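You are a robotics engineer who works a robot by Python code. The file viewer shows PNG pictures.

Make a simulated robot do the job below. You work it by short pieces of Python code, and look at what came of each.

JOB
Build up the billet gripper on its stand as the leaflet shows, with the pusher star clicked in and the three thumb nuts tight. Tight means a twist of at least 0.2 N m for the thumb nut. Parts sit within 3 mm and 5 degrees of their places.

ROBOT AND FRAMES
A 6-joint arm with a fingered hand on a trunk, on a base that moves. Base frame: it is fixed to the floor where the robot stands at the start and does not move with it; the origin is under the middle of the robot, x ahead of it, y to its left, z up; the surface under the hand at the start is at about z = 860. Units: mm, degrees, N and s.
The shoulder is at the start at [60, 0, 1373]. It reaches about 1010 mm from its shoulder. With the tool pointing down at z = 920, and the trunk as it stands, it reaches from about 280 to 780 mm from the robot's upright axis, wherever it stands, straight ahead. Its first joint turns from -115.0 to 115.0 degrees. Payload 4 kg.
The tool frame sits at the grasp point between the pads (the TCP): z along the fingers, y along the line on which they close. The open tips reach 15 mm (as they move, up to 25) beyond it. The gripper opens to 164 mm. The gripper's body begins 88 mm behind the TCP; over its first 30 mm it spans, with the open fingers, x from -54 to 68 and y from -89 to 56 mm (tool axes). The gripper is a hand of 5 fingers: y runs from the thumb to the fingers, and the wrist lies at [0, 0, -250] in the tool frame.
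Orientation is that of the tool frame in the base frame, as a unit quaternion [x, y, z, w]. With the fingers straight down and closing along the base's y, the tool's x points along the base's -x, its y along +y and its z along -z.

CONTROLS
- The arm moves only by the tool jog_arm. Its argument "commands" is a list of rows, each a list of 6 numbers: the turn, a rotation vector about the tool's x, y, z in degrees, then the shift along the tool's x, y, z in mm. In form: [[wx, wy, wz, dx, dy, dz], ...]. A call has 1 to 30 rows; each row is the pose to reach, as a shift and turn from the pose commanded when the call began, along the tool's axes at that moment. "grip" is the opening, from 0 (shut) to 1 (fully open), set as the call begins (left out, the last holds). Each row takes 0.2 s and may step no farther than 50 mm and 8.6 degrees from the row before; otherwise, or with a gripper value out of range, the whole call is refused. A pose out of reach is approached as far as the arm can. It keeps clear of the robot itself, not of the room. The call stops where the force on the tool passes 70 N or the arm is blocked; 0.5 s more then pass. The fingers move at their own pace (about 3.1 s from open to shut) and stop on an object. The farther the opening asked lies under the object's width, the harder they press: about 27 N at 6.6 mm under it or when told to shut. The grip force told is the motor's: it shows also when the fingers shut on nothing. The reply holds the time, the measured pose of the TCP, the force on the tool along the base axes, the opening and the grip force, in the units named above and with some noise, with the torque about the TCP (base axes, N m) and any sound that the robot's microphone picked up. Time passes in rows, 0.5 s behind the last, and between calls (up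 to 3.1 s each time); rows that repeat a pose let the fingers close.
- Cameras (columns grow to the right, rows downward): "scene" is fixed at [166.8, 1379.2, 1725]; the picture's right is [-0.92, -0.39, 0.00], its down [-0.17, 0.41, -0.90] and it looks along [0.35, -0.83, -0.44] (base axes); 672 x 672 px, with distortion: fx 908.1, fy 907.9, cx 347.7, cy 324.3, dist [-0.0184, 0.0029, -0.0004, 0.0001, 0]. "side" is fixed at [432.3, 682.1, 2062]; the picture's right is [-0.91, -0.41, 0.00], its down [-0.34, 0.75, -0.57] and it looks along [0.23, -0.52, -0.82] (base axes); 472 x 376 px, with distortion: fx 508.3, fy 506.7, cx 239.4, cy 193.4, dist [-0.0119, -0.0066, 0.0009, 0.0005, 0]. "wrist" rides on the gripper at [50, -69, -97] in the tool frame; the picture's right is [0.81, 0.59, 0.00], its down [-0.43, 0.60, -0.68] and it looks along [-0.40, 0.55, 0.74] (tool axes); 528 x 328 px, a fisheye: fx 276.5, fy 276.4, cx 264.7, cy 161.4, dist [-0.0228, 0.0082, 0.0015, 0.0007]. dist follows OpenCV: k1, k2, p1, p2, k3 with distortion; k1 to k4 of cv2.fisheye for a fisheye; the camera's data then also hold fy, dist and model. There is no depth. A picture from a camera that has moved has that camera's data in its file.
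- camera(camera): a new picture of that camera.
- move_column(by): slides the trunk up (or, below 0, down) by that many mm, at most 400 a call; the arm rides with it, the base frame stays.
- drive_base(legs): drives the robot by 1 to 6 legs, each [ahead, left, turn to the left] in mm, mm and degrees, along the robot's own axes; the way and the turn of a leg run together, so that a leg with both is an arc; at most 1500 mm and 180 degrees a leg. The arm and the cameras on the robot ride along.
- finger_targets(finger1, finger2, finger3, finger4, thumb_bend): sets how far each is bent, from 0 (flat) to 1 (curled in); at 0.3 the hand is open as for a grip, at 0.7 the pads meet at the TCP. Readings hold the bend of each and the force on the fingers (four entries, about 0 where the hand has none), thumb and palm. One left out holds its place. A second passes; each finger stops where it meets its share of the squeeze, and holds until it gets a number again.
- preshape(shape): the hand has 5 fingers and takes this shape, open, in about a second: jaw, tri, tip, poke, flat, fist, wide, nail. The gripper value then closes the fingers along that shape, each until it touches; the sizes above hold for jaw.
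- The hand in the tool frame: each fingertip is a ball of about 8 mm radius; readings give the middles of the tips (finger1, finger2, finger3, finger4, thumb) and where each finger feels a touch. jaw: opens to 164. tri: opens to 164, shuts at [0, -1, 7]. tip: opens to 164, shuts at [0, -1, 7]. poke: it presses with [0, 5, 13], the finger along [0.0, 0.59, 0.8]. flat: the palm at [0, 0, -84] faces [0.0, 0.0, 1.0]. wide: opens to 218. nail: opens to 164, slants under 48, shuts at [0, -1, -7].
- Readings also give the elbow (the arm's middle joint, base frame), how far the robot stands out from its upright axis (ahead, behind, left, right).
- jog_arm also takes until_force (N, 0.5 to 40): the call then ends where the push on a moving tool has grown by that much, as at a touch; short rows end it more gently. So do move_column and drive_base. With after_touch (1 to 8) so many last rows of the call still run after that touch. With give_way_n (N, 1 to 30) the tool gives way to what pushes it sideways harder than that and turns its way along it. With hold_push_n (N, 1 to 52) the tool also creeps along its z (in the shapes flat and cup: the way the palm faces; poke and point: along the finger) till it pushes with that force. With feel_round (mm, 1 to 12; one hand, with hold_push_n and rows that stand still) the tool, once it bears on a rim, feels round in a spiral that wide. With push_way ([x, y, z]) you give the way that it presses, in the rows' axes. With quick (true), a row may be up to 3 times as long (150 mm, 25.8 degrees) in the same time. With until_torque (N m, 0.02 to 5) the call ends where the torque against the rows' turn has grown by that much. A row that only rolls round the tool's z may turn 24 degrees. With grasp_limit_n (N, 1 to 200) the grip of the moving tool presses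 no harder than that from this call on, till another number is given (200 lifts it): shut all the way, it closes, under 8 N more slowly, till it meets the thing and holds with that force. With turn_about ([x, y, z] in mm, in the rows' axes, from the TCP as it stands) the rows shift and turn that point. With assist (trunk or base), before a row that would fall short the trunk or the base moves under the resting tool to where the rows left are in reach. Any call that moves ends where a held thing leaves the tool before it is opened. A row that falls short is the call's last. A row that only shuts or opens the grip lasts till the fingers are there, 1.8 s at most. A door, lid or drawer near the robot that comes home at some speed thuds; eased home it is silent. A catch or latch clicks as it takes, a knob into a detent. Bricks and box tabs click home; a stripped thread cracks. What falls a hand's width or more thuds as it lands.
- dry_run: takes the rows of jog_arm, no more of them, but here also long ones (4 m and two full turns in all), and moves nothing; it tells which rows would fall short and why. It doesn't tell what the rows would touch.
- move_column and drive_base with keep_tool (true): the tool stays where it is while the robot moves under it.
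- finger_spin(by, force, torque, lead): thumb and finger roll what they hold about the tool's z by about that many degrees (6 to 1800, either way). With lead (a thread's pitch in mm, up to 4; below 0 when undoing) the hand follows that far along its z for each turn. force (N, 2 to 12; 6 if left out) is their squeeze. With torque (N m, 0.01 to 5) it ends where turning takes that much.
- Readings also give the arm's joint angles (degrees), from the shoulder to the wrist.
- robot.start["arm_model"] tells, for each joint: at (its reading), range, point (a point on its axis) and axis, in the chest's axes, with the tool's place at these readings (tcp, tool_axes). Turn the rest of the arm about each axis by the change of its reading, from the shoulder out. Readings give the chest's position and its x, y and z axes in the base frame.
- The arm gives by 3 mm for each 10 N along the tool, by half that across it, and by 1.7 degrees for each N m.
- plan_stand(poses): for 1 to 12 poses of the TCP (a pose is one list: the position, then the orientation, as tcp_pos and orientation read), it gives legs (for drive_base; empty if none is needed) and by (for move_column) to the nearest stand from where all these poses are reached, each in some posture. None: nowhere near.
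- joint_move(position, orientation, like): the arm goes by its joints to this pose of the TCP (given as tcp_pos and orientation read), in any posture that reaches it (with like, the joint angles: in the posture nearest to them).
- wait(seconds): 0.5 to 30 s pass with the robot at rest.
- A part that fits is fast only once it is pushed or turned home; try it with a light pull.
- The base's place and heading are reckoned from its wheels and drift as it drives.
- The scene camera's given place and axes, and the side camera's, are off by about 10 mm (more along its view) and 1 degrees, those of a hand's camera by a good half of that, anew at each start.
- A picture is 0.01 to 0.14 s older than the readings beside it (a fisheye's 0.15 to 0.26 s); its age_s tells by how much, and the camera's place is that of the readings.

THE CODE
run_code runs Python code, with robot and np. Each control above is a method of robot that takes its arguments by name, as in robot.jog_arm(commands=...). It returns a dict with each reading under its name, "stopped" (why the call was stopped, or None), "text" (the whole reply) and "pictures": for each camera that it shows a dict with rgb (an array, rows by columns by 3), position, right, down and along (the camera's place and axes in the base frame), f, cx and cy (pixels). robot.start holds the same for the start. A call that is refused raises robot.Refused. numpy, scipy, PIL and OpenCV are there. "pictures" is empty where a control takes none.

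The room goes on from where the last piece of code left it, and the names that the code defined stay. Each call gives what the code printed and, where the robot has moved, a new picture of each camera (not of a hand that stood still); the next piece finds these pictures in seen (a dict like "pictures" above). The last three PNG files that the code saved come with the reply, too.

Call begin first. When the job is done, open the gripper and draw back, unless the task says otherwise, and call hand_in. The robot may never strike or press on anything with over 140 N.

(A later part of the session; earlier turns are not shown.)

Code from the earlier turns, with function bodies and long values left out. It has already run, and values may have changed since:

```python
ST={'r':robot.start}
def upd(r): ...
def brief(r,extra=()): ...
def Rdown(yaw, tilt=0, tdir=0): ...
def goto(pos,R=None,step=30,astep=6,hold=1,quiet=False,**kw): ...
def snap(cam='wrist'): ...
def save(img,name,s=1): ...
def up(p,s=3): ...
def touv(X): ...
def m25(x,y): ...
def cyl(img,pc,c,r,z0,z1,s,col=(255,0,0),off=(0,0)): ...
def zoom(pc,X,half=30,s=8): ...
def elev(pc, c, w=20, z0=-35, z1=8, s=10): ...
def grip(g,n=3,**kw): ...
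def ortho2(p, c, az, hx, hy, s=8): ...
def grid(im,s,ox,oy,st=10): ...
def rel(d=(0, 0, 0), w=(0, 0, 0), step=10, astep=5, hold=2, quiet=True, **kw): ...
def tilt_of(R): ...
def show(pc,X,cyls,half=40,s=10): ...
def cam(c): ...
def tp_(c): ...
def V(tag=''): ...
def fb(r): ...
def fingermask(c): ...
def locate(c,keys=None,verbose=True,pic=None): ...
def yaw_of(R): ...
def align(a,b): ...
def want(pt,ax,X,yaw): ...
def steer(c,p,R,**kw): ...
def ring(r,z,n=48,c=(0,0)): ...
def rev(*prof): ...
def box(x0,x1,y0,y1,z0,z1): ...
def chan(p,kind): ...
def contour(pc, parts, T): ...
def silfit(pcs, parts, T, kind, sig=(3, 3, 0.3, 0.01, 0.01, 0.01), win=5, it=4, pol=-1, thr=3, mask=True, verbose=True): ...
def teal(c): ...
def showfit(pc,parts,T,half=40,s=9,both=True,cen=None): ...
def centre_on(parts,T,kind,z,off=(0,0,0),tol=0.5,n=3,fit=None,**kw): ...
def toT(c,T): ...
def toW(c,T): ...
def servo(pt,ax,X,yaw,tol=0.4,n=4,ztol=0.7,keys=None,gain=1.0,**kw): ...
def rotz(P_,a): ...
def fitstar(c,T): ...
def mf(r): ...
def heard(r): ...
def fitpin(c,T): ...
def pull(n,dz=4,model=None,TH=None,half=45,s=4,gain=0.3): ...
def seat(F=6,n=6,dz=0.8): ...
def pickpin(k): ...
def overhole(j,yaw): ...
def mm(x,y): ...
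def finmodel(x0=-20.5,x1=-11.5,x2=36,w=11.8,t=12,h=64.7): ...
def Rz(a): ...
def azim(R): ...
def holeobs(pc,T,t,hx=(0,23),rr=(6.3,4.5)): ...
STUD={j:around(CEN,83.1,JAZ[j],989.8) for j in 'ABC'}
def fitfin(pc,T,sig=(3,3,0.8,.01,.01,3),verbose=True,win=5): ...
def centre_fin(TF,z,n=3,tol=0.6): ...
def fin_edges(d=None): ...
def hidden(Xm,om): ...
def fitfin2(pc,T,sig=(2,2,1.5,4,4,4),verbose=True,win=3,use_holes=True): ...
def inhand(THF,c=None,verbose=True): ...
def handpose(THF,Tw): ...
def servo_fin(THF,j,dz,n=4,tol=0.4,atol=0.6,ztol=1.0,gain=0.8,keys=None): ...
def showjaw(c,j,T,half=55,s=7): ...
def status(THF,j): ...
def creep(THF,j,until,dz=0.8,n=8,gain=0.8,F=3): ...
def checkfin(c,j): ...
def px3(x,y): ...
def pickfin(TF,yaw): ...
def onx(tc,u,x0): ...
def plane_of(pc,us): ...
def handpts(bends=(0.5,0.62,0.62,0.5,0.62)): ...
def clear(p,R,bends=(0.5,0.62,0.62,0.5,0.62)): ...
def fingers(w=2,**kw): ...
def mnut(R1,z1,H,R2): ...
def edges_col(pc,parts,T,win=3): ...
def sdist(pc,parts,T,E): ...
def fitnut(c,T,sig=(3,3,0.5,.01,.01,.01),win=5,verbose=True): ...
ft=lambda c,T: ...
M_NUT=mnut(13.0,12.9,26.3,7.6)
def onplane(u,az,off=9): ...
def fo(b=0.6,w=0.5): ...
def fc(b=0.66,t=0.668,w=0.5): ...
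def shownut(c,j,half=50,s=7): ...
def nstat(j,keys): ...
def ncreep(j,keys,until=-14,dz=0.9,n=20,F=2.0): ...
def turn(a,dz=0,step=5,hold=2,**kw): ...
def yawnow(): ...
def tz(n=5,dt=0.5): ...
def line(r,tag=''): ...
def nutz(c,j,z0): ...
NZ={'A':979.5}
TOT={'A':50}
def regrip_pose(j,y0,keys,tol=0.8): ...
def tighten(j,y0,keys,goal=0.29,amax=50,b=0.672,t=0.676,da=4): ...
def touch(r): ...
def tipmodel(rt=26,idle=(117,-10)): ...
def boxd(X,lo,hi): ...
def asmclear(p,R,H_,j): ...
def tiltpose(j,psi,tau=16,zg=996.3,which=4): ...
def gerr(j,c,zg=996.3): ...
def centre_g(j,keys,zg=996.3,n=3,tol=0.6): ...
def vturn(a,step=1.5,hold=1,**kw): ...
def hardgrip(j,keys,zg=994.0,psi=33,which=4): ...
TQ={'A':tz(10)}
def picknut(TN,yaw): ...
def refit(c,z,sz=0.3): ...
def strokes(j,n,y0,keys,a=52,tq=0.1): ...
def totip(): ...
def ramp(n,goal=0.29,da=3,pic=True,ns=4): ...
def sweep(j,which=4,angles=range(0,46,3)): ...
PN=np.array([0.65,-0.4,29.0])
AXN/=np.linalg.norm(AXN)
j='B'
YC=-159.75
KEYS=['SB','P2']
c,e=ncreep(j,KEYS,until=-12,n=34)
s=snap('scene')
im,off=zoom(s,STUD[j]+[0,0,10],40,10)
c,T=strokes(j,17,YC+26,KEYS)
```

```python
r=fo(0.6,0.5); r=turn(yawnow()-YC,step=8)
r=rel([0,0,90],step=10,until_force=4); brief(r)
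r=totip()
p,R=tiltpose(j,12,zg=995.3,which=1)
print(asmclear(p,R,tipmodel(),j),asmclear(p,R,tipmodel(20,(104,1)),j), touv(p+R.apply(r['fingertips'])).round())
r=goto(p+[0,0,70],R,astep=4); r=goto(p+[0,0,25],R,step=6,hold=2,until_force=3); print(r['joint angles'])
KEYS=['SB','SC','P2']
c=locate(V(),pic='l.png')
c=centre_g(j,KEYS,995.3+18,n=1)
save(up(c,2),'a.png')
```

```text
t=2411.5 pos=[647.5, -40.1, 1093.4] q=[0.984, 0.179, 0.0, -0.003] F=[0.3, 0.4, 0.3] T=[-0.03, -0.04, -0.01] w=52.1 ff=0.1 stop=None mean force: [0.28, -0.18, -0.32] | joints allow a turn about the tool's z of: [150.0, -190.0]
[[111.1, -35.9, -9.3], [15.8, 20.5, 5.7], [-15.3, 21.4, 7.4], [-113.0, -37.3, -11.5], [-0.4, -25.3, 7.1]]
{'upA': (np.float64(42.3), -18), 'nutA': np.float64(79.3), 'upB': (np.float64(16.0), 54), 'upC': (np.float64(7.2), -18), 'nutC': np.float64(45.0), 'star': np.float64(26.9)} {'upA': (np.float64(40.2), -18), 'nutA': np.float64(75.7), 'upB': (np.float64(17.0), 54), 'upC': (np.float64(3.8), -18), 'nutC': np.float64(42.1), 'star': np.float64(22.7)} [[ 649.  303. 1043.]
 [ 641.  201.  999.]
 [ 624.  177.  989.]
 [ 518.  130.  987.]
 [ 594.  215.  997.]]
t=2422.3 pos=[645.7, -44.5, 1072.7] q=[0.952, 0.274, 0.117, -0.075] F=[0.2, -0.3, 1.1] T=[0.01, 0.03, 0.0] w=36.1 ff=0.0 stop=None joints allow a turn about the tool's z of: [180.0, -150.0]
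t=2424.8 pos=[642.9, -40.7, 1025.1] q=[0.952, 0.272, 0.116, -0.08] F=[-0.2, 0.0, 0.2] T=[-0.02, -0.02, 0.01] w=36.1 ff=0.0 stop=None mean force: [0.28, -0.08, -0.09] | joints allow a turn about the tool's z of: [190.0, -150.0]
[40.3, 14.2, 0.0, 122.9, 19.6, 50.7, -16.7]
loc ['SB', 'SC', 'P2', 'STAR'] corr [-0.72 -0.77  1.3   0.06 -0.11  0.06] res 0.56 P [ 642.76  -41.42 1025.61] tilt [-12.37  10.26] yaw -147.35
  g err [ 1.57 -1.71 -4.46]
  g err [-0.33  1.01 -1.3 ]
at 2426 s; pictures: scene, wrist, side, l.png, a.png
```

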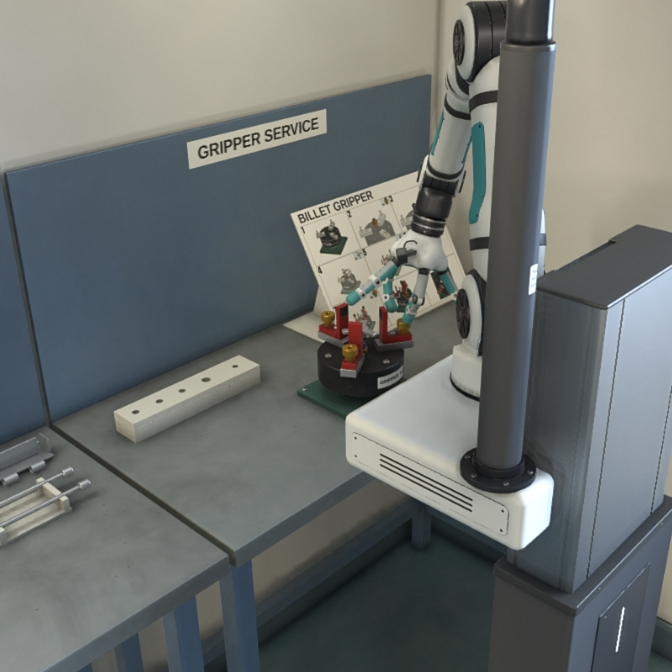

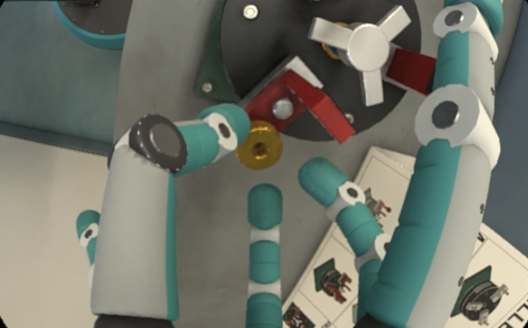

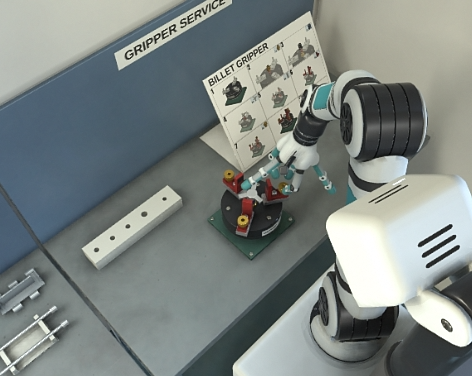

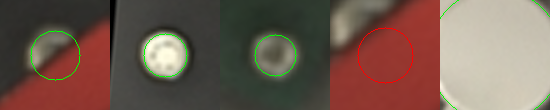

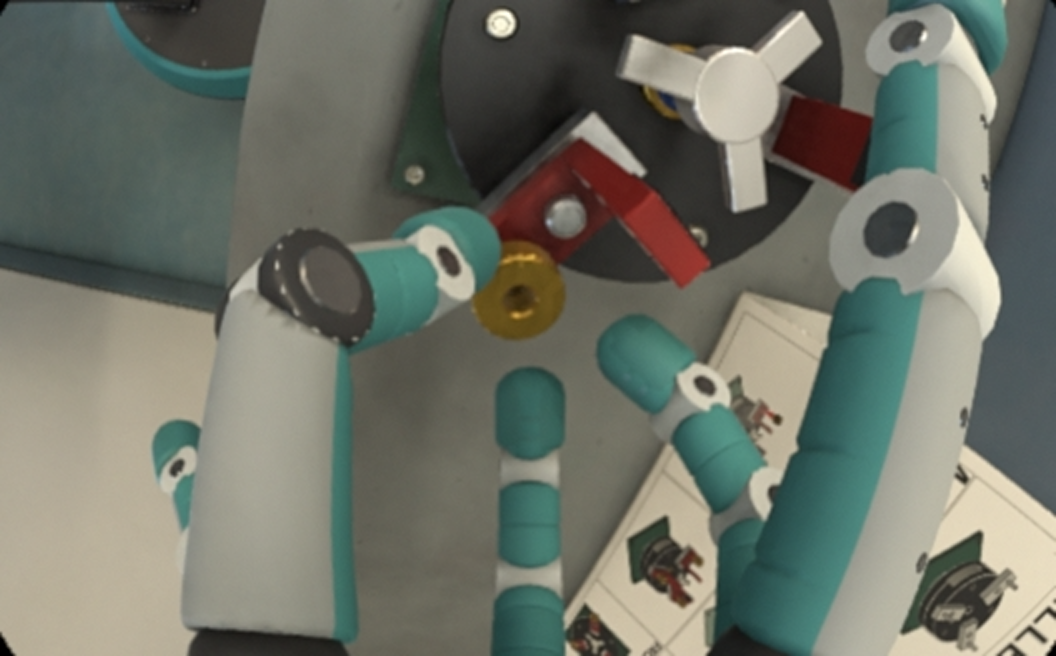

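```python
KEYS=['SC','P2']
def tstroke(j,which,zg=995.0,goal=0.295):
    r=hardgrip(j,KEYS,zg=zg,psi=11,which=which)
    cl=sweep(j,which); n=int(np.argmax(cl[1:]<3.5)) if (cl[1:]<3.5).any() else 12
    if r['finger forces'][4]>18 and n>0:
        tot,m=ramp(n,goal=goal); return m
    return 0
m=tstroke(j,1); print(tz(8))
```

```text
g err [-0.46 -1.02 -0.61]
  g err [0.63 0.35 0.34]
  g err [ 0.   -0.09 -0.  ]
zero 0.004
g=0.17 motor 0.0 yaw -147.8 z 1001.2 F [ 0.01  0.13 -0.02] Tz 0.0 ff [0.1, 0.1, 0.0, 0.1, 0.0] [] 
g=0.15 motor 6.0 yaw -147.8 z 1001.0 F [ 0.   -0.53  0.16] Tz 0.0 ff [0.1, 2.6, 2.3, 0.0, 3.5] [] 
g=0.135 motor 8.0 yaw -147.8 z 1002.2 F [-0.25 -1.02 -0.07] Tz -0.02 ff [0.1, 4.1, 3.8, 0.0, 5.6] [] 
g=0.118 motor 22.4 yaw -147.7 z 1001.7 F [-0.44 -1.74 -0.13] Tz 0.0 ff [0.1, 10.5, 10.4, 0.1, 17.0] [] 
g=0.1 motor 27.2 yaw -147.7 z 1001.7 F [-1.07 -2.17  0.12] Tz 0.03 ff [0.0, 13.7, 13.9, 0.0, 22.6] [] 
g=0.08 motor 26.7 yaw -147.7 z 1001.7 F [-1.29 -2.26 -0.03] Tz 0.05 ff [0.0, 14.1, 13.6, 0.0, 23.1] [] 
[-, [8.7, 9.8, 5.1], [-6.8, 9.2, 6.7], -, [0.6, -12.4, 5.1]] [88.5, -28.3, 4.8] [-98.7, -32.2, 1.4]
clear [11.7 15.3 17.9 18.2 18.2 18.1 15.4 11.7  8.2  4.9  1.9  0.5  1.5  4.3  8.1  8.5]
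3 T=0.087 yaw -150.5 z 1001.5 F [-1.07 -1.42  0.23] Tz 0.11 ff [0.0, 15.1, 13.1, 0.1, 25.0] [] 
6 T=0.140 yaw -153.6 z 1001.6 F [-2.18 -1.19 -0.08] Tz 0.15 ff [0.0, 15.1, 13.6, 0.1, 26.1] [] 
9 T=0.140 yaw -156.5 z 1001.7 F [-1.79 -1.34  0.19] Tz 0.14 ff [0.1, 14.7, 13.0, 0.0, 25.9] [] 
12 T=0.155 yaw -159.7 z 1001.7 F [-1.24 -1.85 -0.2 ] Tz 0.16 ff [0.0, 14.9, 13.3, 0.0, 25.6] [] 
15 T=0.148 yaw -162.4 z 1001.7 F [-1.27 -1.2  -0.26] Tz 0.18 ff [0.0, 14.6, 13.9, 0.0, 26.1] [] 
18 T=0.143 yaw -165.5 z 1001.7 F [-1.3  -2.53  0.  ] Tz 0.12 ff [0.1, 15.4, 14.1, 0.1, 26.2] [] 
21 T=0.168 yaw -168.7 z 1001.3 F [-1.76 -1.27  0.36] Tz 0.17 ff [0.0, 15.0, 13.7, 0.0, 26.4] [] 
24 T=0.190 yaw -171.6 z 1001.4 F [-2.08 -2.04  0.3 ] Tz 0.18 ff [0.1, 15.1, 13.7, 0.0, 25.8] [] 
27 T=0.195 yaw -174.3 z 1001.3 F [-1.94  0.21 -0.11] Tz 0.17 ff [0.0, 14.3, 12.7, 0.1, 26.9] [] 
[-, [8.8, 8.8, 5.5], [-8.4, 9.7, 5.8], -, [1.4, -13.3, 4.7]] [88.5, -28.3, 4.8] [-98.7, -32.2, 1.4]
0.201
at 2474 s; pictures: scene, wrist, side, a.png
```

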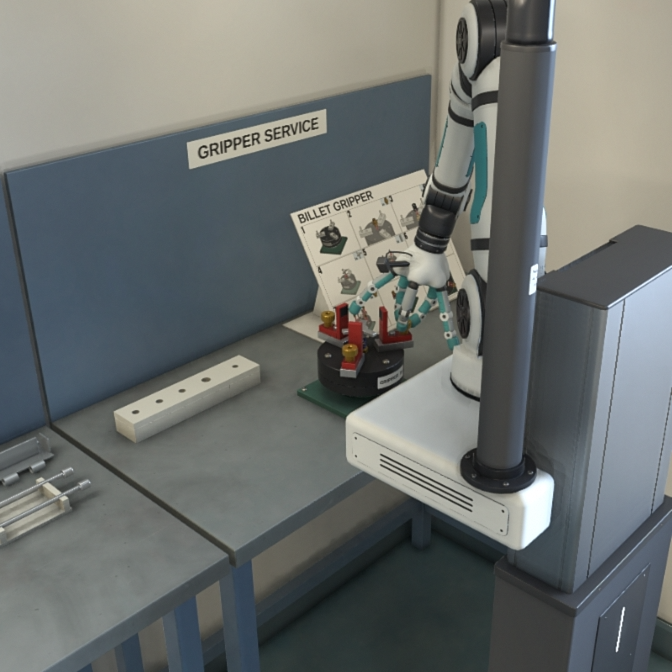

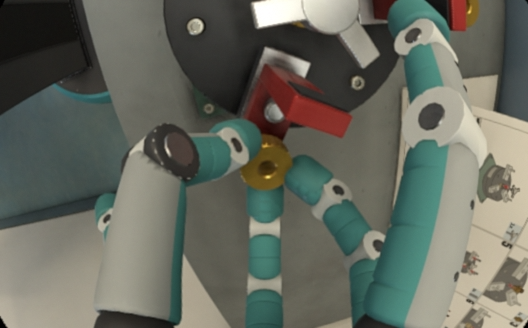

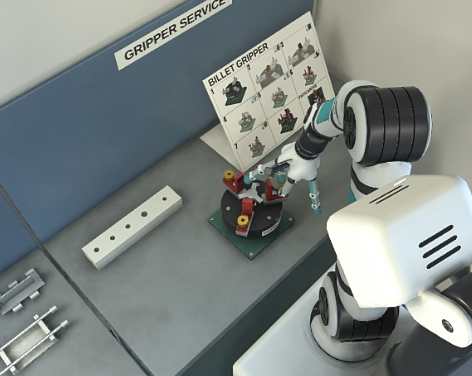

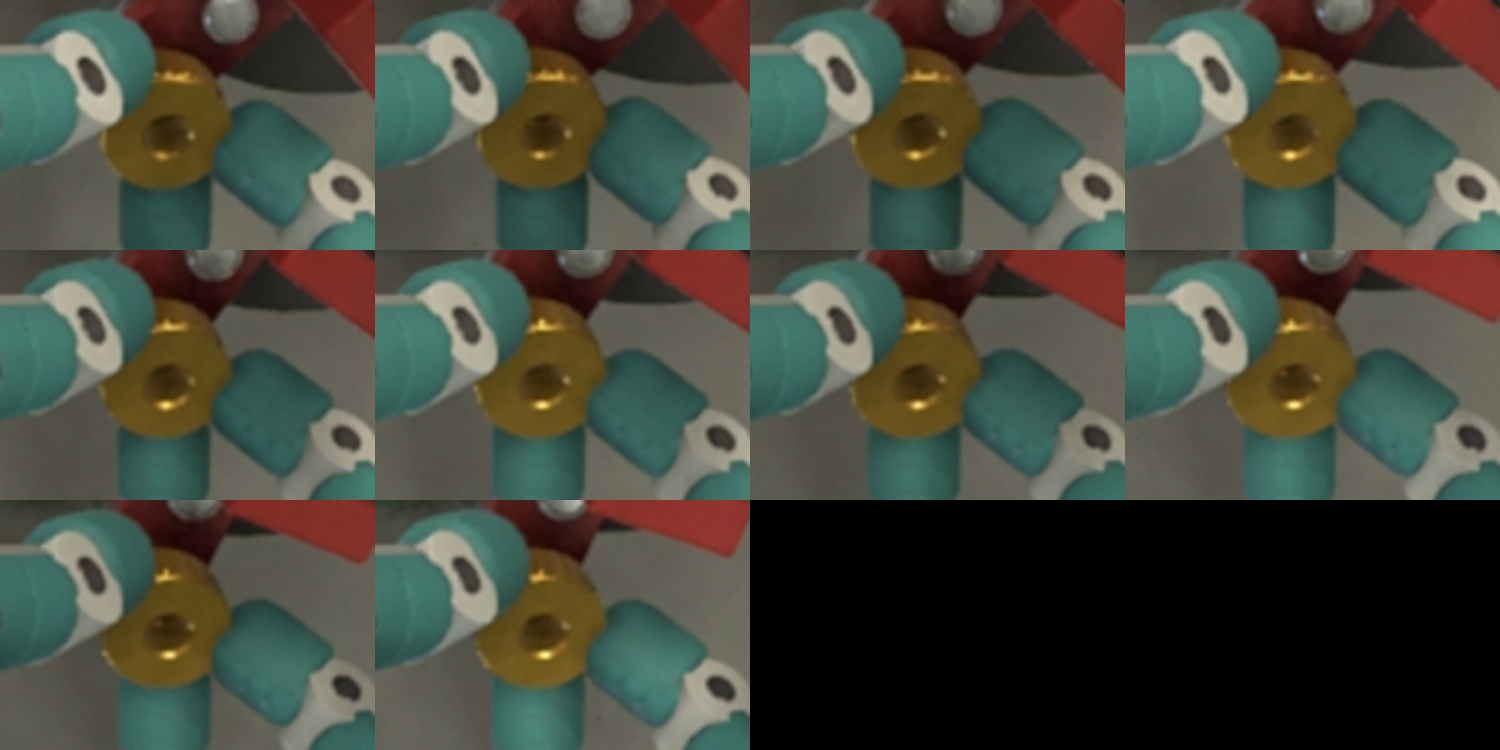

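```python
for k in range(2):
    m=tstroke(j,1); TQ[j]=tz(10); print(TQ,ST['r']['finger forces'])
    if TQ[j]>0.28: break
```

```text
g err [ 1.16 -1.37  0.54]
  g err [-0.    0.22 -0.47]
zero -0.008
g=0.17 motor 3.2 yaw -148.2 z 1002.5 F [-0.41 -0.19 -0.02] Tz -0.03 ff [0.0, 1.6, 2.5, 0.0, 2.4] [] 
g=0.15 motor 6.3 yaw -148.2 z 1002.3 F [-0.62 -1.25  0.95] Tz -0.03 ff [0.0, 2.4, 3.9, 0.1, 4.3] [] 
g=0.135 motor 9.0 yaw -148.2 z 1002.5 F [-1.03 -0.82  0.85] Tz -0.01 ff [0.0, 3.4, 5.9, 0.0, 6.7] [] 
g=0.118 motor 22.7 yaw -148.3 z 1002.1 F [-1.14 -0.7   0.36] Tz -0.05 ff [0.1, 10.9, 13.5, 0.1, 18.7] [] 
g=0.1 motor 27.4 yaw -148.3 z 1002.0 F [-1.25 -0.4  -0.18] Tz -0.05 ff [0.0, 13.6, 15.9, 0.1, 22.4] [] 
g=0.08 motor 26.7 yaw -148.3 z 1002.0 F [-1.1  -0.22  0.1 ] Tz -0.07 ff [0.1, 13.6, 16.0, 0.0, 22.4] [] 
[-, [6.5, 9.7, 4.4], [-7.4, 10.8, 7.6], -, [-0.9, -12.2, 4.2]] [89.5, -29.2, 5.2] [-89.1, -28.5, 5.1]
clear [11.  14.7 18.5 19.2 19.3 18.6 14.8 11.1  7.6  4.2  1.2 -0.1  1.1  4.2  8.2  8.8]
3 T=-0.007 yaw -151.1 z 1002.6 F [-1.8  -0.47 -0.25] Tz 0.01 ff [0.0, 9.8, 11.5, 0.0, 15.0] [] 
6 T=0.075 yaw -154.1 z 1002.4 F [-2.21 -0.78 -0.22] Tz 0.09 ff [0.1, 14.3, 15.1, 0.1, 21.3] [] 
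9 T=0.165 yaw -157.0 z 1002.3 F [-1.65 -0.98 -0.17] Tz 0.18 ff [0.0, 15.5, 15.8, 0.0, 22.2] [] 
12 T=0.232 yaw -159.8 z 1002.0 F [-1.18 -1.09  0.78] Tz 0.27 ff [0.0, 16.1, 17.2, 0.0, 23.1] [] 
15 T=0.255 yaw -162.6 z 1002.2 F [-1.97  1.8   0.13] Tz 0.29 ff [0.1, 15.3, 16.0, 0.0, 23.7] [] 
18 T=0.247 yaw -165.5 z 1002.0 F [ 2.11 -0.93  2.26] Tz 0.22 ff [0.0, 16.4, 16.2, 0.0, 21.7] [] 
21 T=0.275 yaw -168.7 z 1002.1 F [ 1.76 -0.25  0.17] Tz 0.3 ff [0.1, 16.9, 15.7, 0.1, 22.0] [] 
24 T=0.242 yaw -171.6 z 1002.2 F [ 1.85 -0.54  0.27] Tz 0.27 ff [0.0, 16.1, 16.1, 0.1, 22.0] [] 
27 T=0.253 yaw -175.0 z 1002.1 F [ 2.55 -0.84 -0.1 ] Tz 0.23 ff [0.0, 17.9, 16.7, 0.0, 23.0] [] 
[-, [6.0, 11.5, 4.5], [-7.5, 10.8, 6.3], -, [-0.5, -12.2, 4.0]] [88.9, -28.8, 5.4] [-89.4, -29.7, 5.2]
{'A': 0.286, 'C': 0.318, 'B': 0.241} [0.0, 17.2, 15.8, 0.1, 21.2, 0.0]
  g err [ 1.74 -0.05  1.2 ]
  g err [ 0.11  0.2  -0.13]
zero 0.006
g=0.17 motor 0.0 yaw -148.3 z 1001.9 F [ 0.    0.   -0.09] Tz 0.03 ff [0.0, 0.0, 0.0, 0.1, 0.1] [] 
g=0.15 motor 4.9 yaw -148.3 z 1001.6 F [-0.25 -0.13  0.  ] Tz -0.03 ff [0.1, 1.6, 2.3, 0.0, 3.8] [] 
g=0.135 motor 7.2 yaw -148.2 z 1001.9 F [-0.27 -0.14 -0.06] Tz 0.05 ff [0.0, 3.2, 4.4, 0.0, 6.5] [] 
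g=0.118 motor 20.8 yaw -148.2 z 1002.7 F [-0.41 -0.18  0.17] Tz 0.03 ff [0.1, 9.3, 10.2, 0.0, 17.4] [] 
g=0.1 motor 27.0 yaw -148.2 z 1002.6 F [-0.77 -0.4   0.09] Tz 0.05 ff [0.0, 12.8, 13.9, 0.0, 23.3] [] 
[-, [7.7, 9.7, 4.7], [-8.2, 10.5, 6.6], -, [0.6, -12.4, 5.5]] [89.3, -28.2, 4.4] [-89.8, -28.9, 4.8]
clear [12.8 16.4 19.2 19.4 19.4 17.4 13.5  9.9  6.4  3.1  0.3 -0.4  1.5  5.   9.   7.8]
3 T=0.058 yaw -150.9 z 1002.5 F [ 0.9  -0.74  0.  ] Tz 0.08 ff [0.0, 12.9, 15.0, 0.0, 23.8] [] 
6 T=0.077 yaw -154.1 z 1001.7 F [ 1.99  0.11 -0.09] Tz 0.06 ff [0.0, 12.1, 17.5, 0.0, 24.3] [] 
9 T=0.115 yaw -156.7 z 1001.8 F [ 2.83 -0.12 -0.32] Tz 0.14 ff [0.0, 10.6, 19.5, 0.0, 24.7] [] 
12 T=0.165 yaw -159.7 z 1002.0 F [ 2.15 -0.7  -0.4 ] Tz 0.19 ff [0.0, 9.6, 20.8, 0.0, 23.9] [] 
15 T=0.180 yaw -162.8 z 1001.9 F [ 1.91 -2.21  0.14] Tz 0.18 ff [0.0, 9.2, 19.8, 0.1, 23.0] [] 
18 T=0.077 yaw -166.2 z 1001.1 F [-4.14 -0.4  -0.25] Tz -0.01 ff [0.0, 18.3, 23.0, 0.0, 18.6] [] 
[-, [7.5, 11.2, 5.4], [-7.2, 7.9, 5.9], -, [-0.6, -11.9, 4.6]] [89.3, -28.2, 4.4] [-89.8, -28.9, 4.8]
{'A': 0.286, 'C': 0.318, 'B': -0.049} [0.1, 18.8, 22.2, 0.1, 18.5, 0.1]
at 2562 s; pictures: scene, wrist, side, a.png
```

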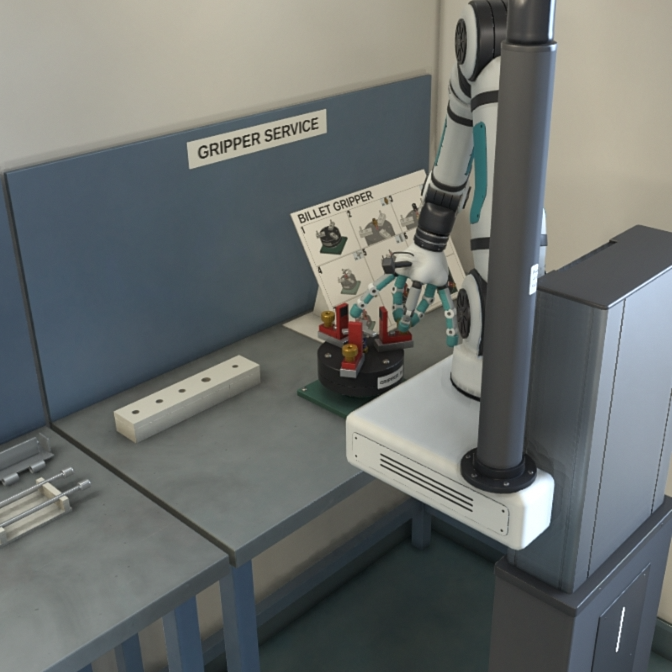

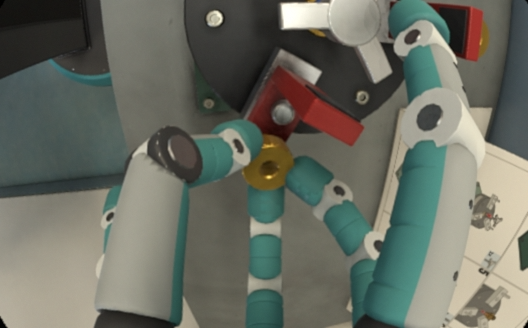

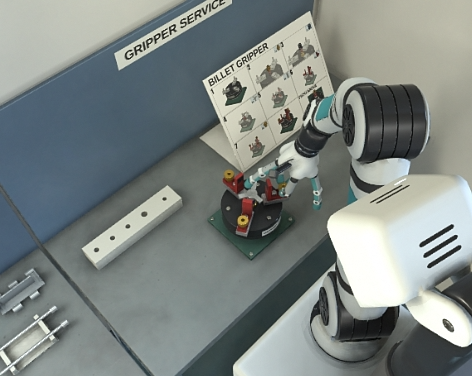

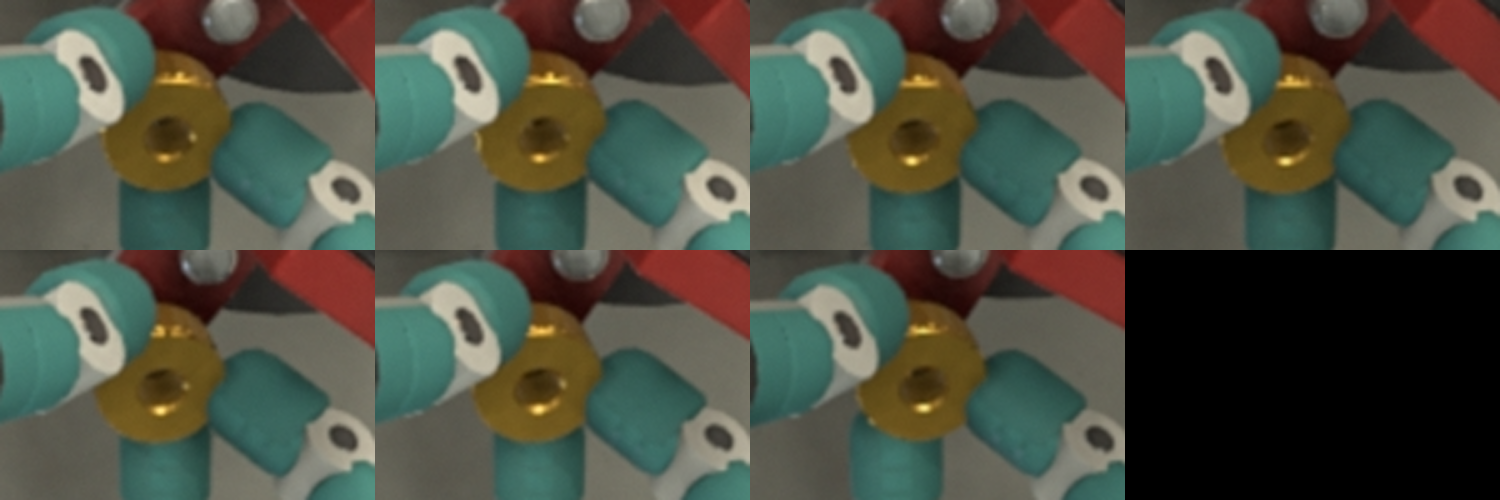

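```python
for k in range(3):
    m=tstroke(j,1,zg=995.5,goal=0.29); TQ[j]=tz(10); print(TQ,ST['r']['finger forces'])
    if TQ[j]>0.275: break
```

```text
g err [ 0.39 -1.   -0.36]
  g err [-0.28 -0.29  0.44]
zero -0.0
g=0.17 motor 2.6 yaw -147.8 z 1003.0 F [-0.2   0.01 -0.04] Tz 0.04 ff [0.0, 0.3, 0.8, 0.0, 1.1] [] 
g=0.15 motor 8.6 yaw -147.8 z 1002.7 F [-0.51 -0.25  0.3 ] Tz 0.04 ff [0.1, 2.3, 3.6, 0.0, 5.3] [] 
g=0.135 motor 17.5 yaw -147.8 z 1002.4 F [-0.33 -0.54 -0.23] Tz 0.02 ff [0.1, 7.4, 8.6, 0.0, 14.2] [] 
g=0.118 motor 26.7 yaw -147.8 z 1002.3 F [-0.72 -0.21  0.17] Tz 0.04 ff [0.1, 11.4, 14.3, 0.0, 22.4] [] 
g=0.1 motor 27.3 yaw -147.7 z 1002.4 F [-1.12 -0.47 -0.11] Tz 0.04 ff [0.0, 11.9, 15.3, 0.0, 23.8] [] 
[-, [8.2, 9.2, 4.5], [-7.8, 9.9, 5.8], -, [-0.6, -13.2, 4.2]] [89.4, -29.2, 5.6] [-88.9, -28.8, 5.3]
clear [11.  14.6 18.3 18.9 19.  18.8 15.4 11.7  8.1  4.8  1.7  0.1  1.   3.9  7.8  9.2]
3 T=0.022 yaw -150.8 z 1002.4 F [-1.89 -0.85 -0.09] Tz 0.01 ff [0.1, 10.4, 16.8, 0.0, 24.0] [] 
6 T=0.060 yaw -153.7 z 1002.8 F [ 2.74 -2.02 -1.79] Tz 0.05 ff [0.1, 8.9, 19.0, 0.0, 21.2] [] 
9 T=0.120 yaw -156.5 z 1001.4 F [ 3.71 -2.36 -0.95] Tz 0.13 ff [0.1, 7.9, 20.3, 0.0, 21.5] [] 
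12 T=0.185 yaw -159.3 z 1001.5 F [ 4.2  -2.05 -1.42] Tz 0.21 ff [0.0, 7.8, 21.3, 0.1, 21.9] [] 
15 T=0.105 yaw -162.5 z 1004.9 F [4.13 5.99 3.91] Tz 0.02 ff [0.1, 13.1, 0.1, 0.0, 21.4] [] 
18 T=-0.025 yaw -165.8 z 1006.1 F [1.64 1.82 7.3 ] Tz -0.02 ff [0.1, 3.6, 7.8, 0.0, 1.8] [] 
[-, [6.4, 11.7, 7.2], [-8.3, -3.0, 4.2], -, [-1.3, -9.2, 7.3]] [100.4, -32.1, -0.9] [-100.0, -31.5, -0.9]
{'A': 0.286, 'C': 0.318, 'B': -0.03} [0.1, 4.6, 7.1, 0.0, 3.0, 0.1]
t=2606.8 pos=[645.2, -38.8, 1012.5] q=[0.982, 0.123, 0.13, -0.061] F=[-0.1, 0.1, 0.2] T=[0.02, -0.01, -0.01] w=37.7 ff=0.0 stop=stopped in row 2: the force on the tool changed by as much as was asked; the commanded pose now lies on the row's line, as far along as the tool got joints allow a turn about the tool's z of: [170.0, -160.0] | stopped in row 2: the force on the tool changed by as much as was asked; the commanded pose now lies on the row's line, as far along as the tool got
  g err [  0.4   -4.69 -10.41]
  g err [-0.83 -0.29  2.31]
  g err [-1.23  0.79  0.29]
  g err [0.02 0.24 0.27]
zero 0.012
g=0.17 motor 0.0 yaw -165.0 z 1002.7 F [-0.15 -0.09 -0.07] Tz -0.05 ff [0.0, 0.0, 0.0, 0.0, 0.0] [] 
g=0.15 motor 0.0 yaw -165.0 z 1002.7 F [-0.14 -0.17  0.01] Tz 0.01 ff [0.1, 0.0, 0.7, 0.1, 0.0] [] 
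g=0.135 motor 0.1 yaw -165.0 z 1001.8 F [-0.58 -1.01  0.2 ] Tz 0.01 ff [0.0, 0.0, 1.9, 0.0, 0.3] [] 
g=0.118 motor 9.9 yaw -165.0 z 1001.3 F [-0.52 -0.96 -0.09] Tz -0.04 ff [0.0, 4.5, 6.6, 0.1, 7.6] [] 
g=0.1 motor 17.1 yaw -165.0 z 1001.3 F [-0.71 -0.37 -0.08] Tz -0.02 ff [0.1, 7.9, 10.6, 0.0, 13.4] [] 
g=0.08 motor 19.0 yaw -165.0 z 1001.3 F [-0.32 -0.6   0.  ] Tz -0.02 ff [0.1, 9.4, 11.1, 0.0, 14.7] [] 
[-, [7.0, 9.7, 5.1], [-6.6, 10.6, 8.2], -, [-0.1, -12.2, 4.4]] [88.7, -28.7, 4.7] [-88.5, -29.0, 4.8]
clear [16.2 12.6  9.   5.6  2.4  0.1  0.   2.3  5.9  8.1  6.8  5.4  3.9  2.2  0.5 -1.2]
{'A': 0.286, 'C': 0.318, 'B': -0.038} [0.1, 9.6, 12.2, 0.0, 14.6, 0.0]
  g err [ 1.03 -0.59  0.65]
  g err [0.38 0.8  0.18]
  g err [0.02 0.1  0.75]
zero -0.002
g=0.17 motor 2.6 yaw -148.0 z 1001.4 F [-0.14 -0.18 -0.01] Tz 0.01 ff [0.1, 0.2, 1.0, 0.0, 1.0] [] 
g=0.15 motor 7.4 yaw -148.0 z 1001.4 F [-0.16 -0.84  0.23] Tz 0.05 ff [0.1, 1.6, 2.5, 0.0, 3.1] [] 
g=0.135 motor 20.0 yaw -147.9 z 1000.9 F [-0.43 -0.78  0.13] Tz 0.02 ff [0.1, 8.5, 10.4, 0.1, 16.2] [] 
g=0.118 motor 26.8 yaw -147.9 z 1000.8 F [-0.83 -0.83 -0.12] Tz 0.06 ff [0.0, 12.4, 14.2, 0.0, 22.9] [] 
g=0.1 motor 26.9 yaw -147.9 z 1000.8 F [-0.97 -0.78  0.04] Tz 0.05 ff [0.0, 12.6, 14.4, 0.0, 23.7] [] 
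[-, [7.5, 9.0, 5.0], [-8.3, 8.4, 6.4], -, [1.4, -13.1, 3.8]] [89.2, -28.7, 4.9] [-88.9, -29.3, 5.2]
clear [11.7 15.3 17.8 18.  18.1 17.9 15.2 11.5  8.   4.7  1.7  0.5  1.7  4.7  8.6  9.1]
3 T=0.062 yaw -150.8 z 1000.8 F [-0.96 -0.73  0.33] Tz 0.11 ff [0.1, 12.0, 15.6, 0.0, 24.0] [] 
6 T=0.077 yaw -153.9 z 1000.7 F [2.14 0.28 0.08] Tz 0.07 ff [0.0, 11.1, 17.2, 0.0, 23.1] [] 
9 T=0.145 yaw -156.7 z 1001.8 F [ 2.51  0.15 -0.37] Tz 0.15 ff [0.0, 9.3, 19.3, 0.1, 22.8] [] 
12 T=0.175 yaw -159.5 z 1001.8 F [ 2.83 -1.17 -0.11] Tz 0.17 ff [0.0, 8.8, 20.1, 0.0, 21.9] [] 
15 T=0.118 yaw -162.9 z 1001.2 F [-2.12  2.   -0.43] Tz 0.06 ff [0.0, 14.9, 19.0, 0.0, 19.3] [] 
18 T=-0.038 yaw -166.0 z 1002.0 F [-3.59 -0.03 -0.11] Tz -0.05 ff [0.0, 17.3, 21.2, 0.1, 18.5] [] 
[-, [6.9, 11.1, 5.3], [-5.3, 9.9, 6.0], -, [0.1, -11.5, 4.2]] [89.2, -28.7, 4.9] [-88.9, -29.3, 5.2]
{'A': 0.286, 'C': 0.318, 'B': -0.05} [0.0, 17.5, 20.0, 0.0, 18.2, 0.0]
at 2667 s; pictures: scene, wrist, side, a.png
```

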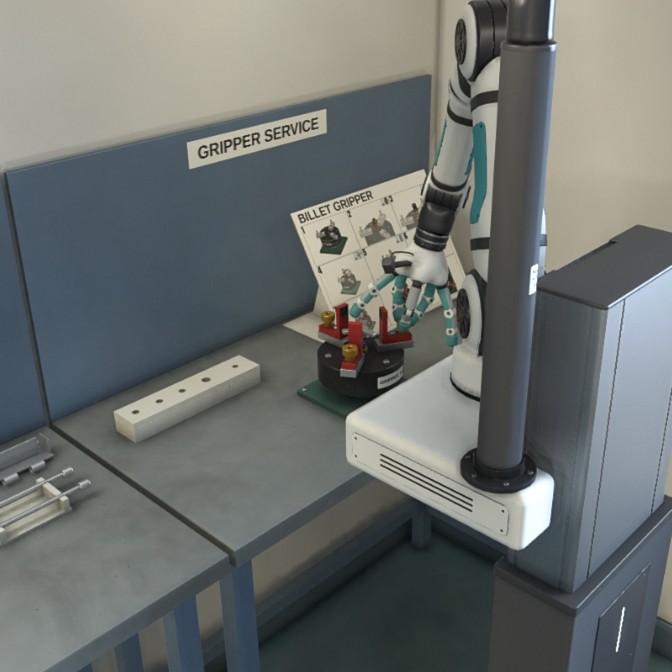

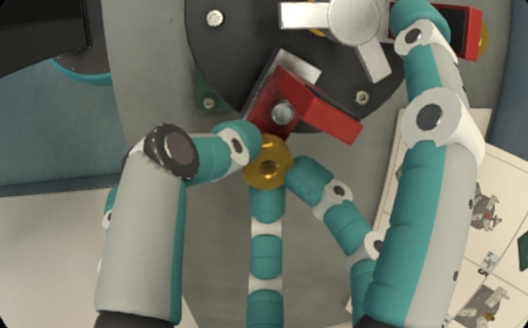

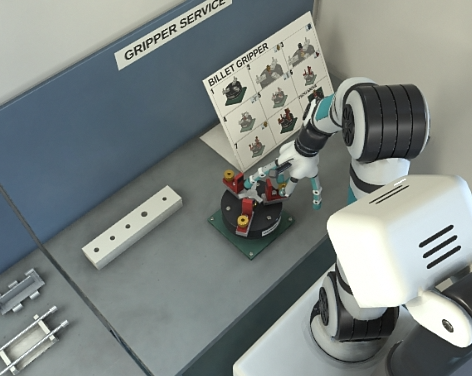

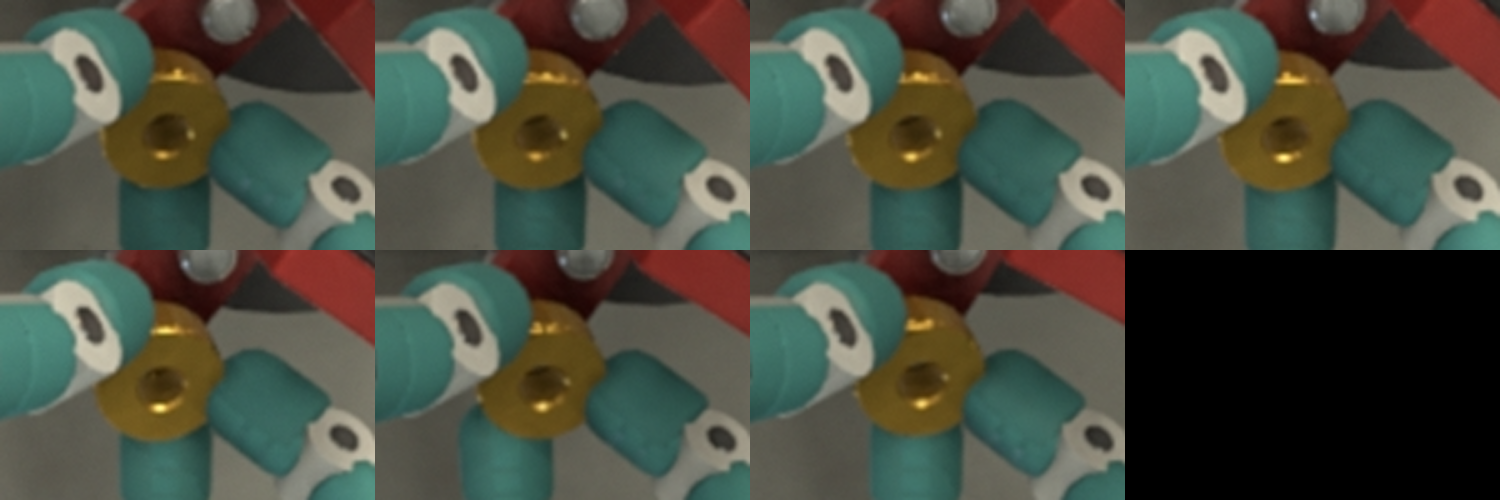

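```python
def tstroke(j,which,zg=995.0,goal=0.295,psi=11):
    r=hardgrip(j,KEYS,zg=zg,psi=psi,which=which)
    cl=sweep(j,which); n=int(np.argmax(cl[1:]<3.0)) if (cl[1:]<3.0).any() else 12
    if r['finger forces'][4]>18 and n>0:
        tot,m=ramp(n,goal=goal); return m
    return 0
m=tstroke(j,1,zg=994.5,goal=0.29,psi=4); print(tz(10),ST['r']['finger forces'])
```

```text
g err [ 1.87 -1.25  1.87]
  g err [ 0.7  -0.13 -1.05]
  g err [-0.14  0.42  0.26]
zero 0.01
g=0.17 motor 0.2 yaw -155.1 z 1001.4 F [ 0.11 -0.15  0.06] Tz -0.03 ff [0.1, 0.0, 0.0, 0.0, 0.0] [] 
g=0.15 motor 4.2 yaw -155.1 z 1001.3 F [-0.11  0.33  0.04] Tz 0.02 ff [0.1, 0.9, 2.3, 0.0, 2.8] [] 
g=0.135 motor 7.1 yaw -155.1 z 1001.4 F [0.38 0.55 0.28] Tz 0.02 ff [0.1, 1.8, 2.9, 0.0, 4.7] [] 
g=0.118 motor 14.1 yaw -155.1 z 1001.3 F [0.64 0.58 0.12] Tz -0.04 ff [0.0, 6.1, 7.2, 0.1, 11.2] [] 
g=0.1 motor 19.1 yaw -155.2 z 1001.1 F [ 1.18  0.77 -0.05] Tz -0.03 ff [0.0, 8.5, 9.7, 0.0, 16.0] [] 
g=0.08 motor 19.1 yaw -155.2 z 1001.1 F [1.37 0.69 0.1 ] Tz -0.01 ff [0.0, 8.1, 10.2, 0.0, 16.1] [] 
[-, [7.2, 9.1, 5.4], [-9.3, 10.1, 6.4], -, [-0.9, -14.2, 4.4]] [89.2, -30.0, 6.1] [-89.1, -28.9, 4.9]
clear [19.2 19.3 18.7 14.8 11.   7.3  3.9  0.6 -1.7 -1.   2.1  6.1  8.2  6.6  4.9  3.2]
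-0.023 [0.0, 8.7, 11.2, 0.0, 16.7, 0.1]
at 2689 s; pictures: scene, wrist, side
```

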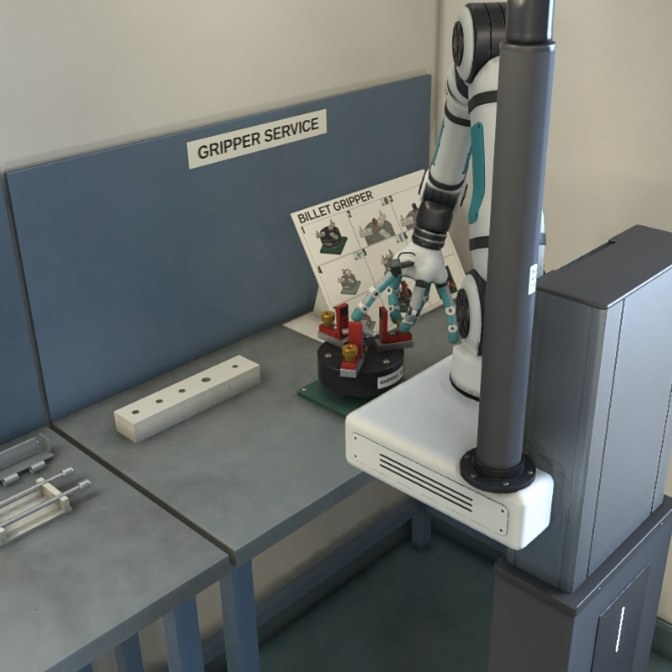

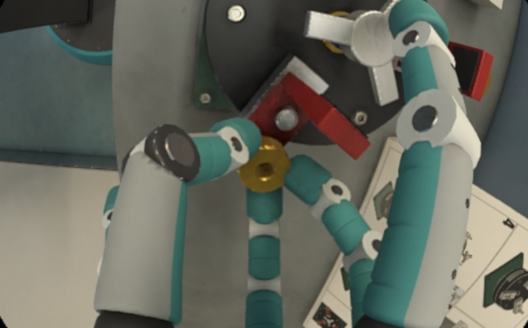

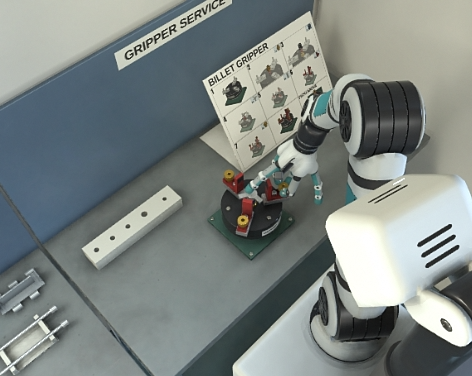

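```python
def squeeze():
    for k in range(4):
        r=grip(0.19,n=5)
        for g in (0.165,0.145,0.125,0.105,0.08):
            r=grip(g,n=5)
            if r['finger_force']>25.5: break
        r=upd(robot.wait(seconds=1)); line(r,f'g={g} motor {r["finger_force"]}')
        if r['finger_force']>25: break
    return r
r=squeeze(); print(touch(r))
cl=sweep(j,1); n=int(np.argmax(cl[1:]<3.0))
if r['finger_force']>24:
    tot,m=ramp(n,goal=0.29); print(tz(10),ST['r']['finger forces'])
```

```text
g=0.105 motor 27.1 yaw -155.0 z 1001.8 F [1.5  0.8  0.16] Tz -0.06 ff [0.1, 11.9, 14.9, 0.0, 23.1] [] 
[-, [6.8, 8.9, 4.7], [-9.2, 9.6, 6.2], -, [-1.5, -13.4, 3.7]]
clear [17.9 18.1 18.1 17.8 14.1 10.5  7.1  3.8  1.4  1.1  3.   6.2  9.7  8.4  6.8  5. ]
3 T=0.045 yaw -157.7 z 1001.8 F [ 1.6  -0.32  0.04] Tz 0.05 ff [0.1, 11.9, 15.7, 0.1, 21.9] [] 
6 T=0.100 yaw -160.9 z 1001.8 F [-0.4  -1.2  -0.12] Tz 0.12 ff [0.0, 11.7, 17.1, 0.0, 21.4] [] 
9 T=0.148 yaw -164.0 z 1001.8 F [0.04 2.18 0.13] Tz 0.14 ff [0.0, 12.1, 14.7, 0.0, 22.4] [] 
12 T=0.182 yaw -166.9 z 999.6 F [0.75 0.76 0.04] Tz 0.21 ff [0.0, 14.3, 15.5, 0.1, 20.8] [] 
15 T=0.195 yaw -169.7 z 999.6 F [-1.28 -0.64 -0.17] Tz 0.22 ff [0.0, 14.6, 16.7, 0.0, 20.1] [] 
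18 T=0.220 yaw -172.7 z 999.5 F [ 1.52 -0.25 -0.46] Tz 0.22 ff [0.0, 16.8, 15.0, 0.1, 20.2] [] 
21 T=0.285 yaw -175.6 z 999.5 F [ 2.49 -0.51 -0.19] Tz 0.29 ff [0.0, 17.0, 14.7, 0.0, 20.0] [] 
[-, [6.3, 10.8, 3.8], [-5.6, 11.0, 6.1], -, [0.0, -11.8, 4.2]] [88.6, -28.8, 4.4] [-99.4, -31.1, 0.1]
0.274 [0.1, 17.9, 14.9, 0.1, 21.0, 0.0]
at 2723 s; pictures: scene, wrist, side, a.png
```

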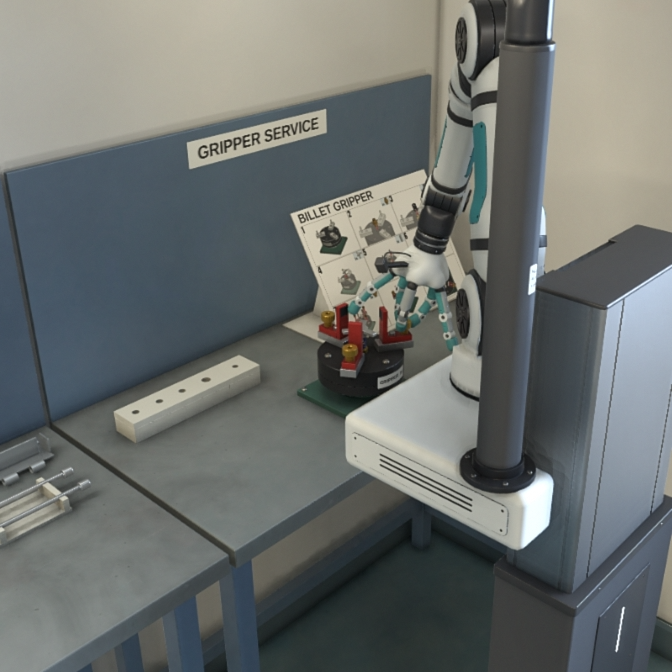

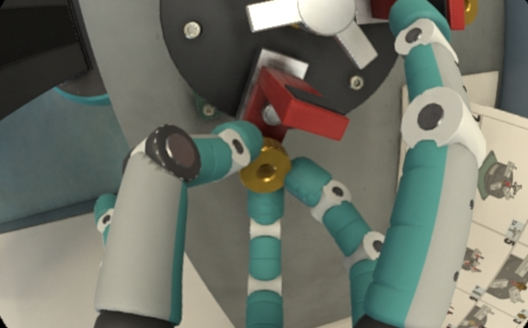

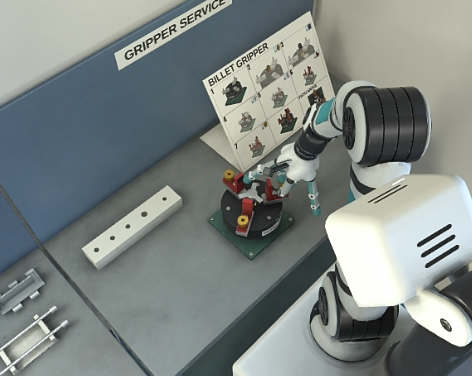

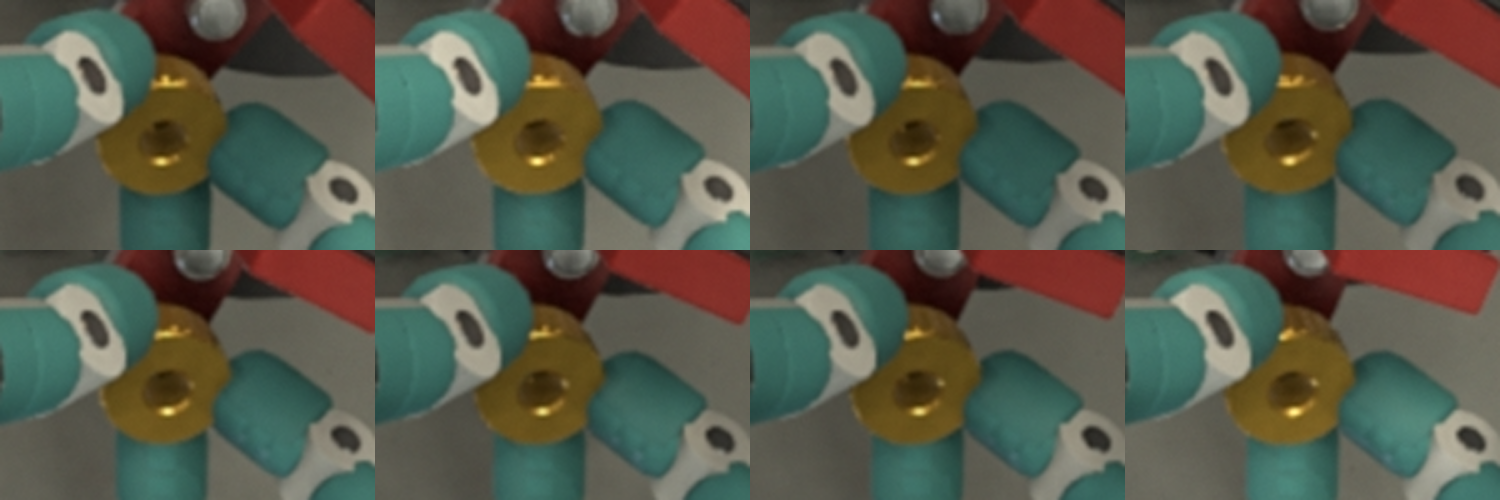

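```python
r=grip(0.22,n=7)
print(r['text'][:1500] if isinstance(r,dict) else r)
```

```text
clock: 2725.2
tcp_pos: [644.5, -42.6, 999.8]
orientation: [0.99, 0.03, 0.13, -0.046]
force: [0.8, 0.2, 0.3]
mean force: [0.62, -0.36, 0.04]
ft_torque: [-0.01, 0.01, 0.03]
grip_width: 36.3
finger_force: 0.1
shape: tip
bend: [0.0, 0.61, 0.62, 0.0, 0.61]
finger forces: [0.1, 0.1, 0.1, 0.0, 0.0, 0.1]
fingertips: [[113.3, -36.0, -11.5], [14.4, 21.0, 5.7], [-15.1, 20.6, 5.7], [-112.9, -36.6, -10.9], [-0.1, -26.4, 5.3]]
joint angles: [40.7, 12.8, 0.0, 129.6, 25.8, 38.4, 4.4]
elbow: [446.5, 176.2, 1539.8]
joints allow a turn about the tool's z of: [160.0, -170.0]
trunk travel left (down, up): [-731.0, 259.0]
robot x, y, heading: [341.0, 301.6, -21.1]
stands out: [505.0, 337.0, 308.0, 319.0]
chest position: [338.3, 301.6, 1202.7]
chest axes: [[0.934, -0.3573, -0.0007], [0.3573, 0.934, 0.0], [0.0007, -0.0003, 1.0]]
at 2725 s; pictures: scene, wrist, side
```

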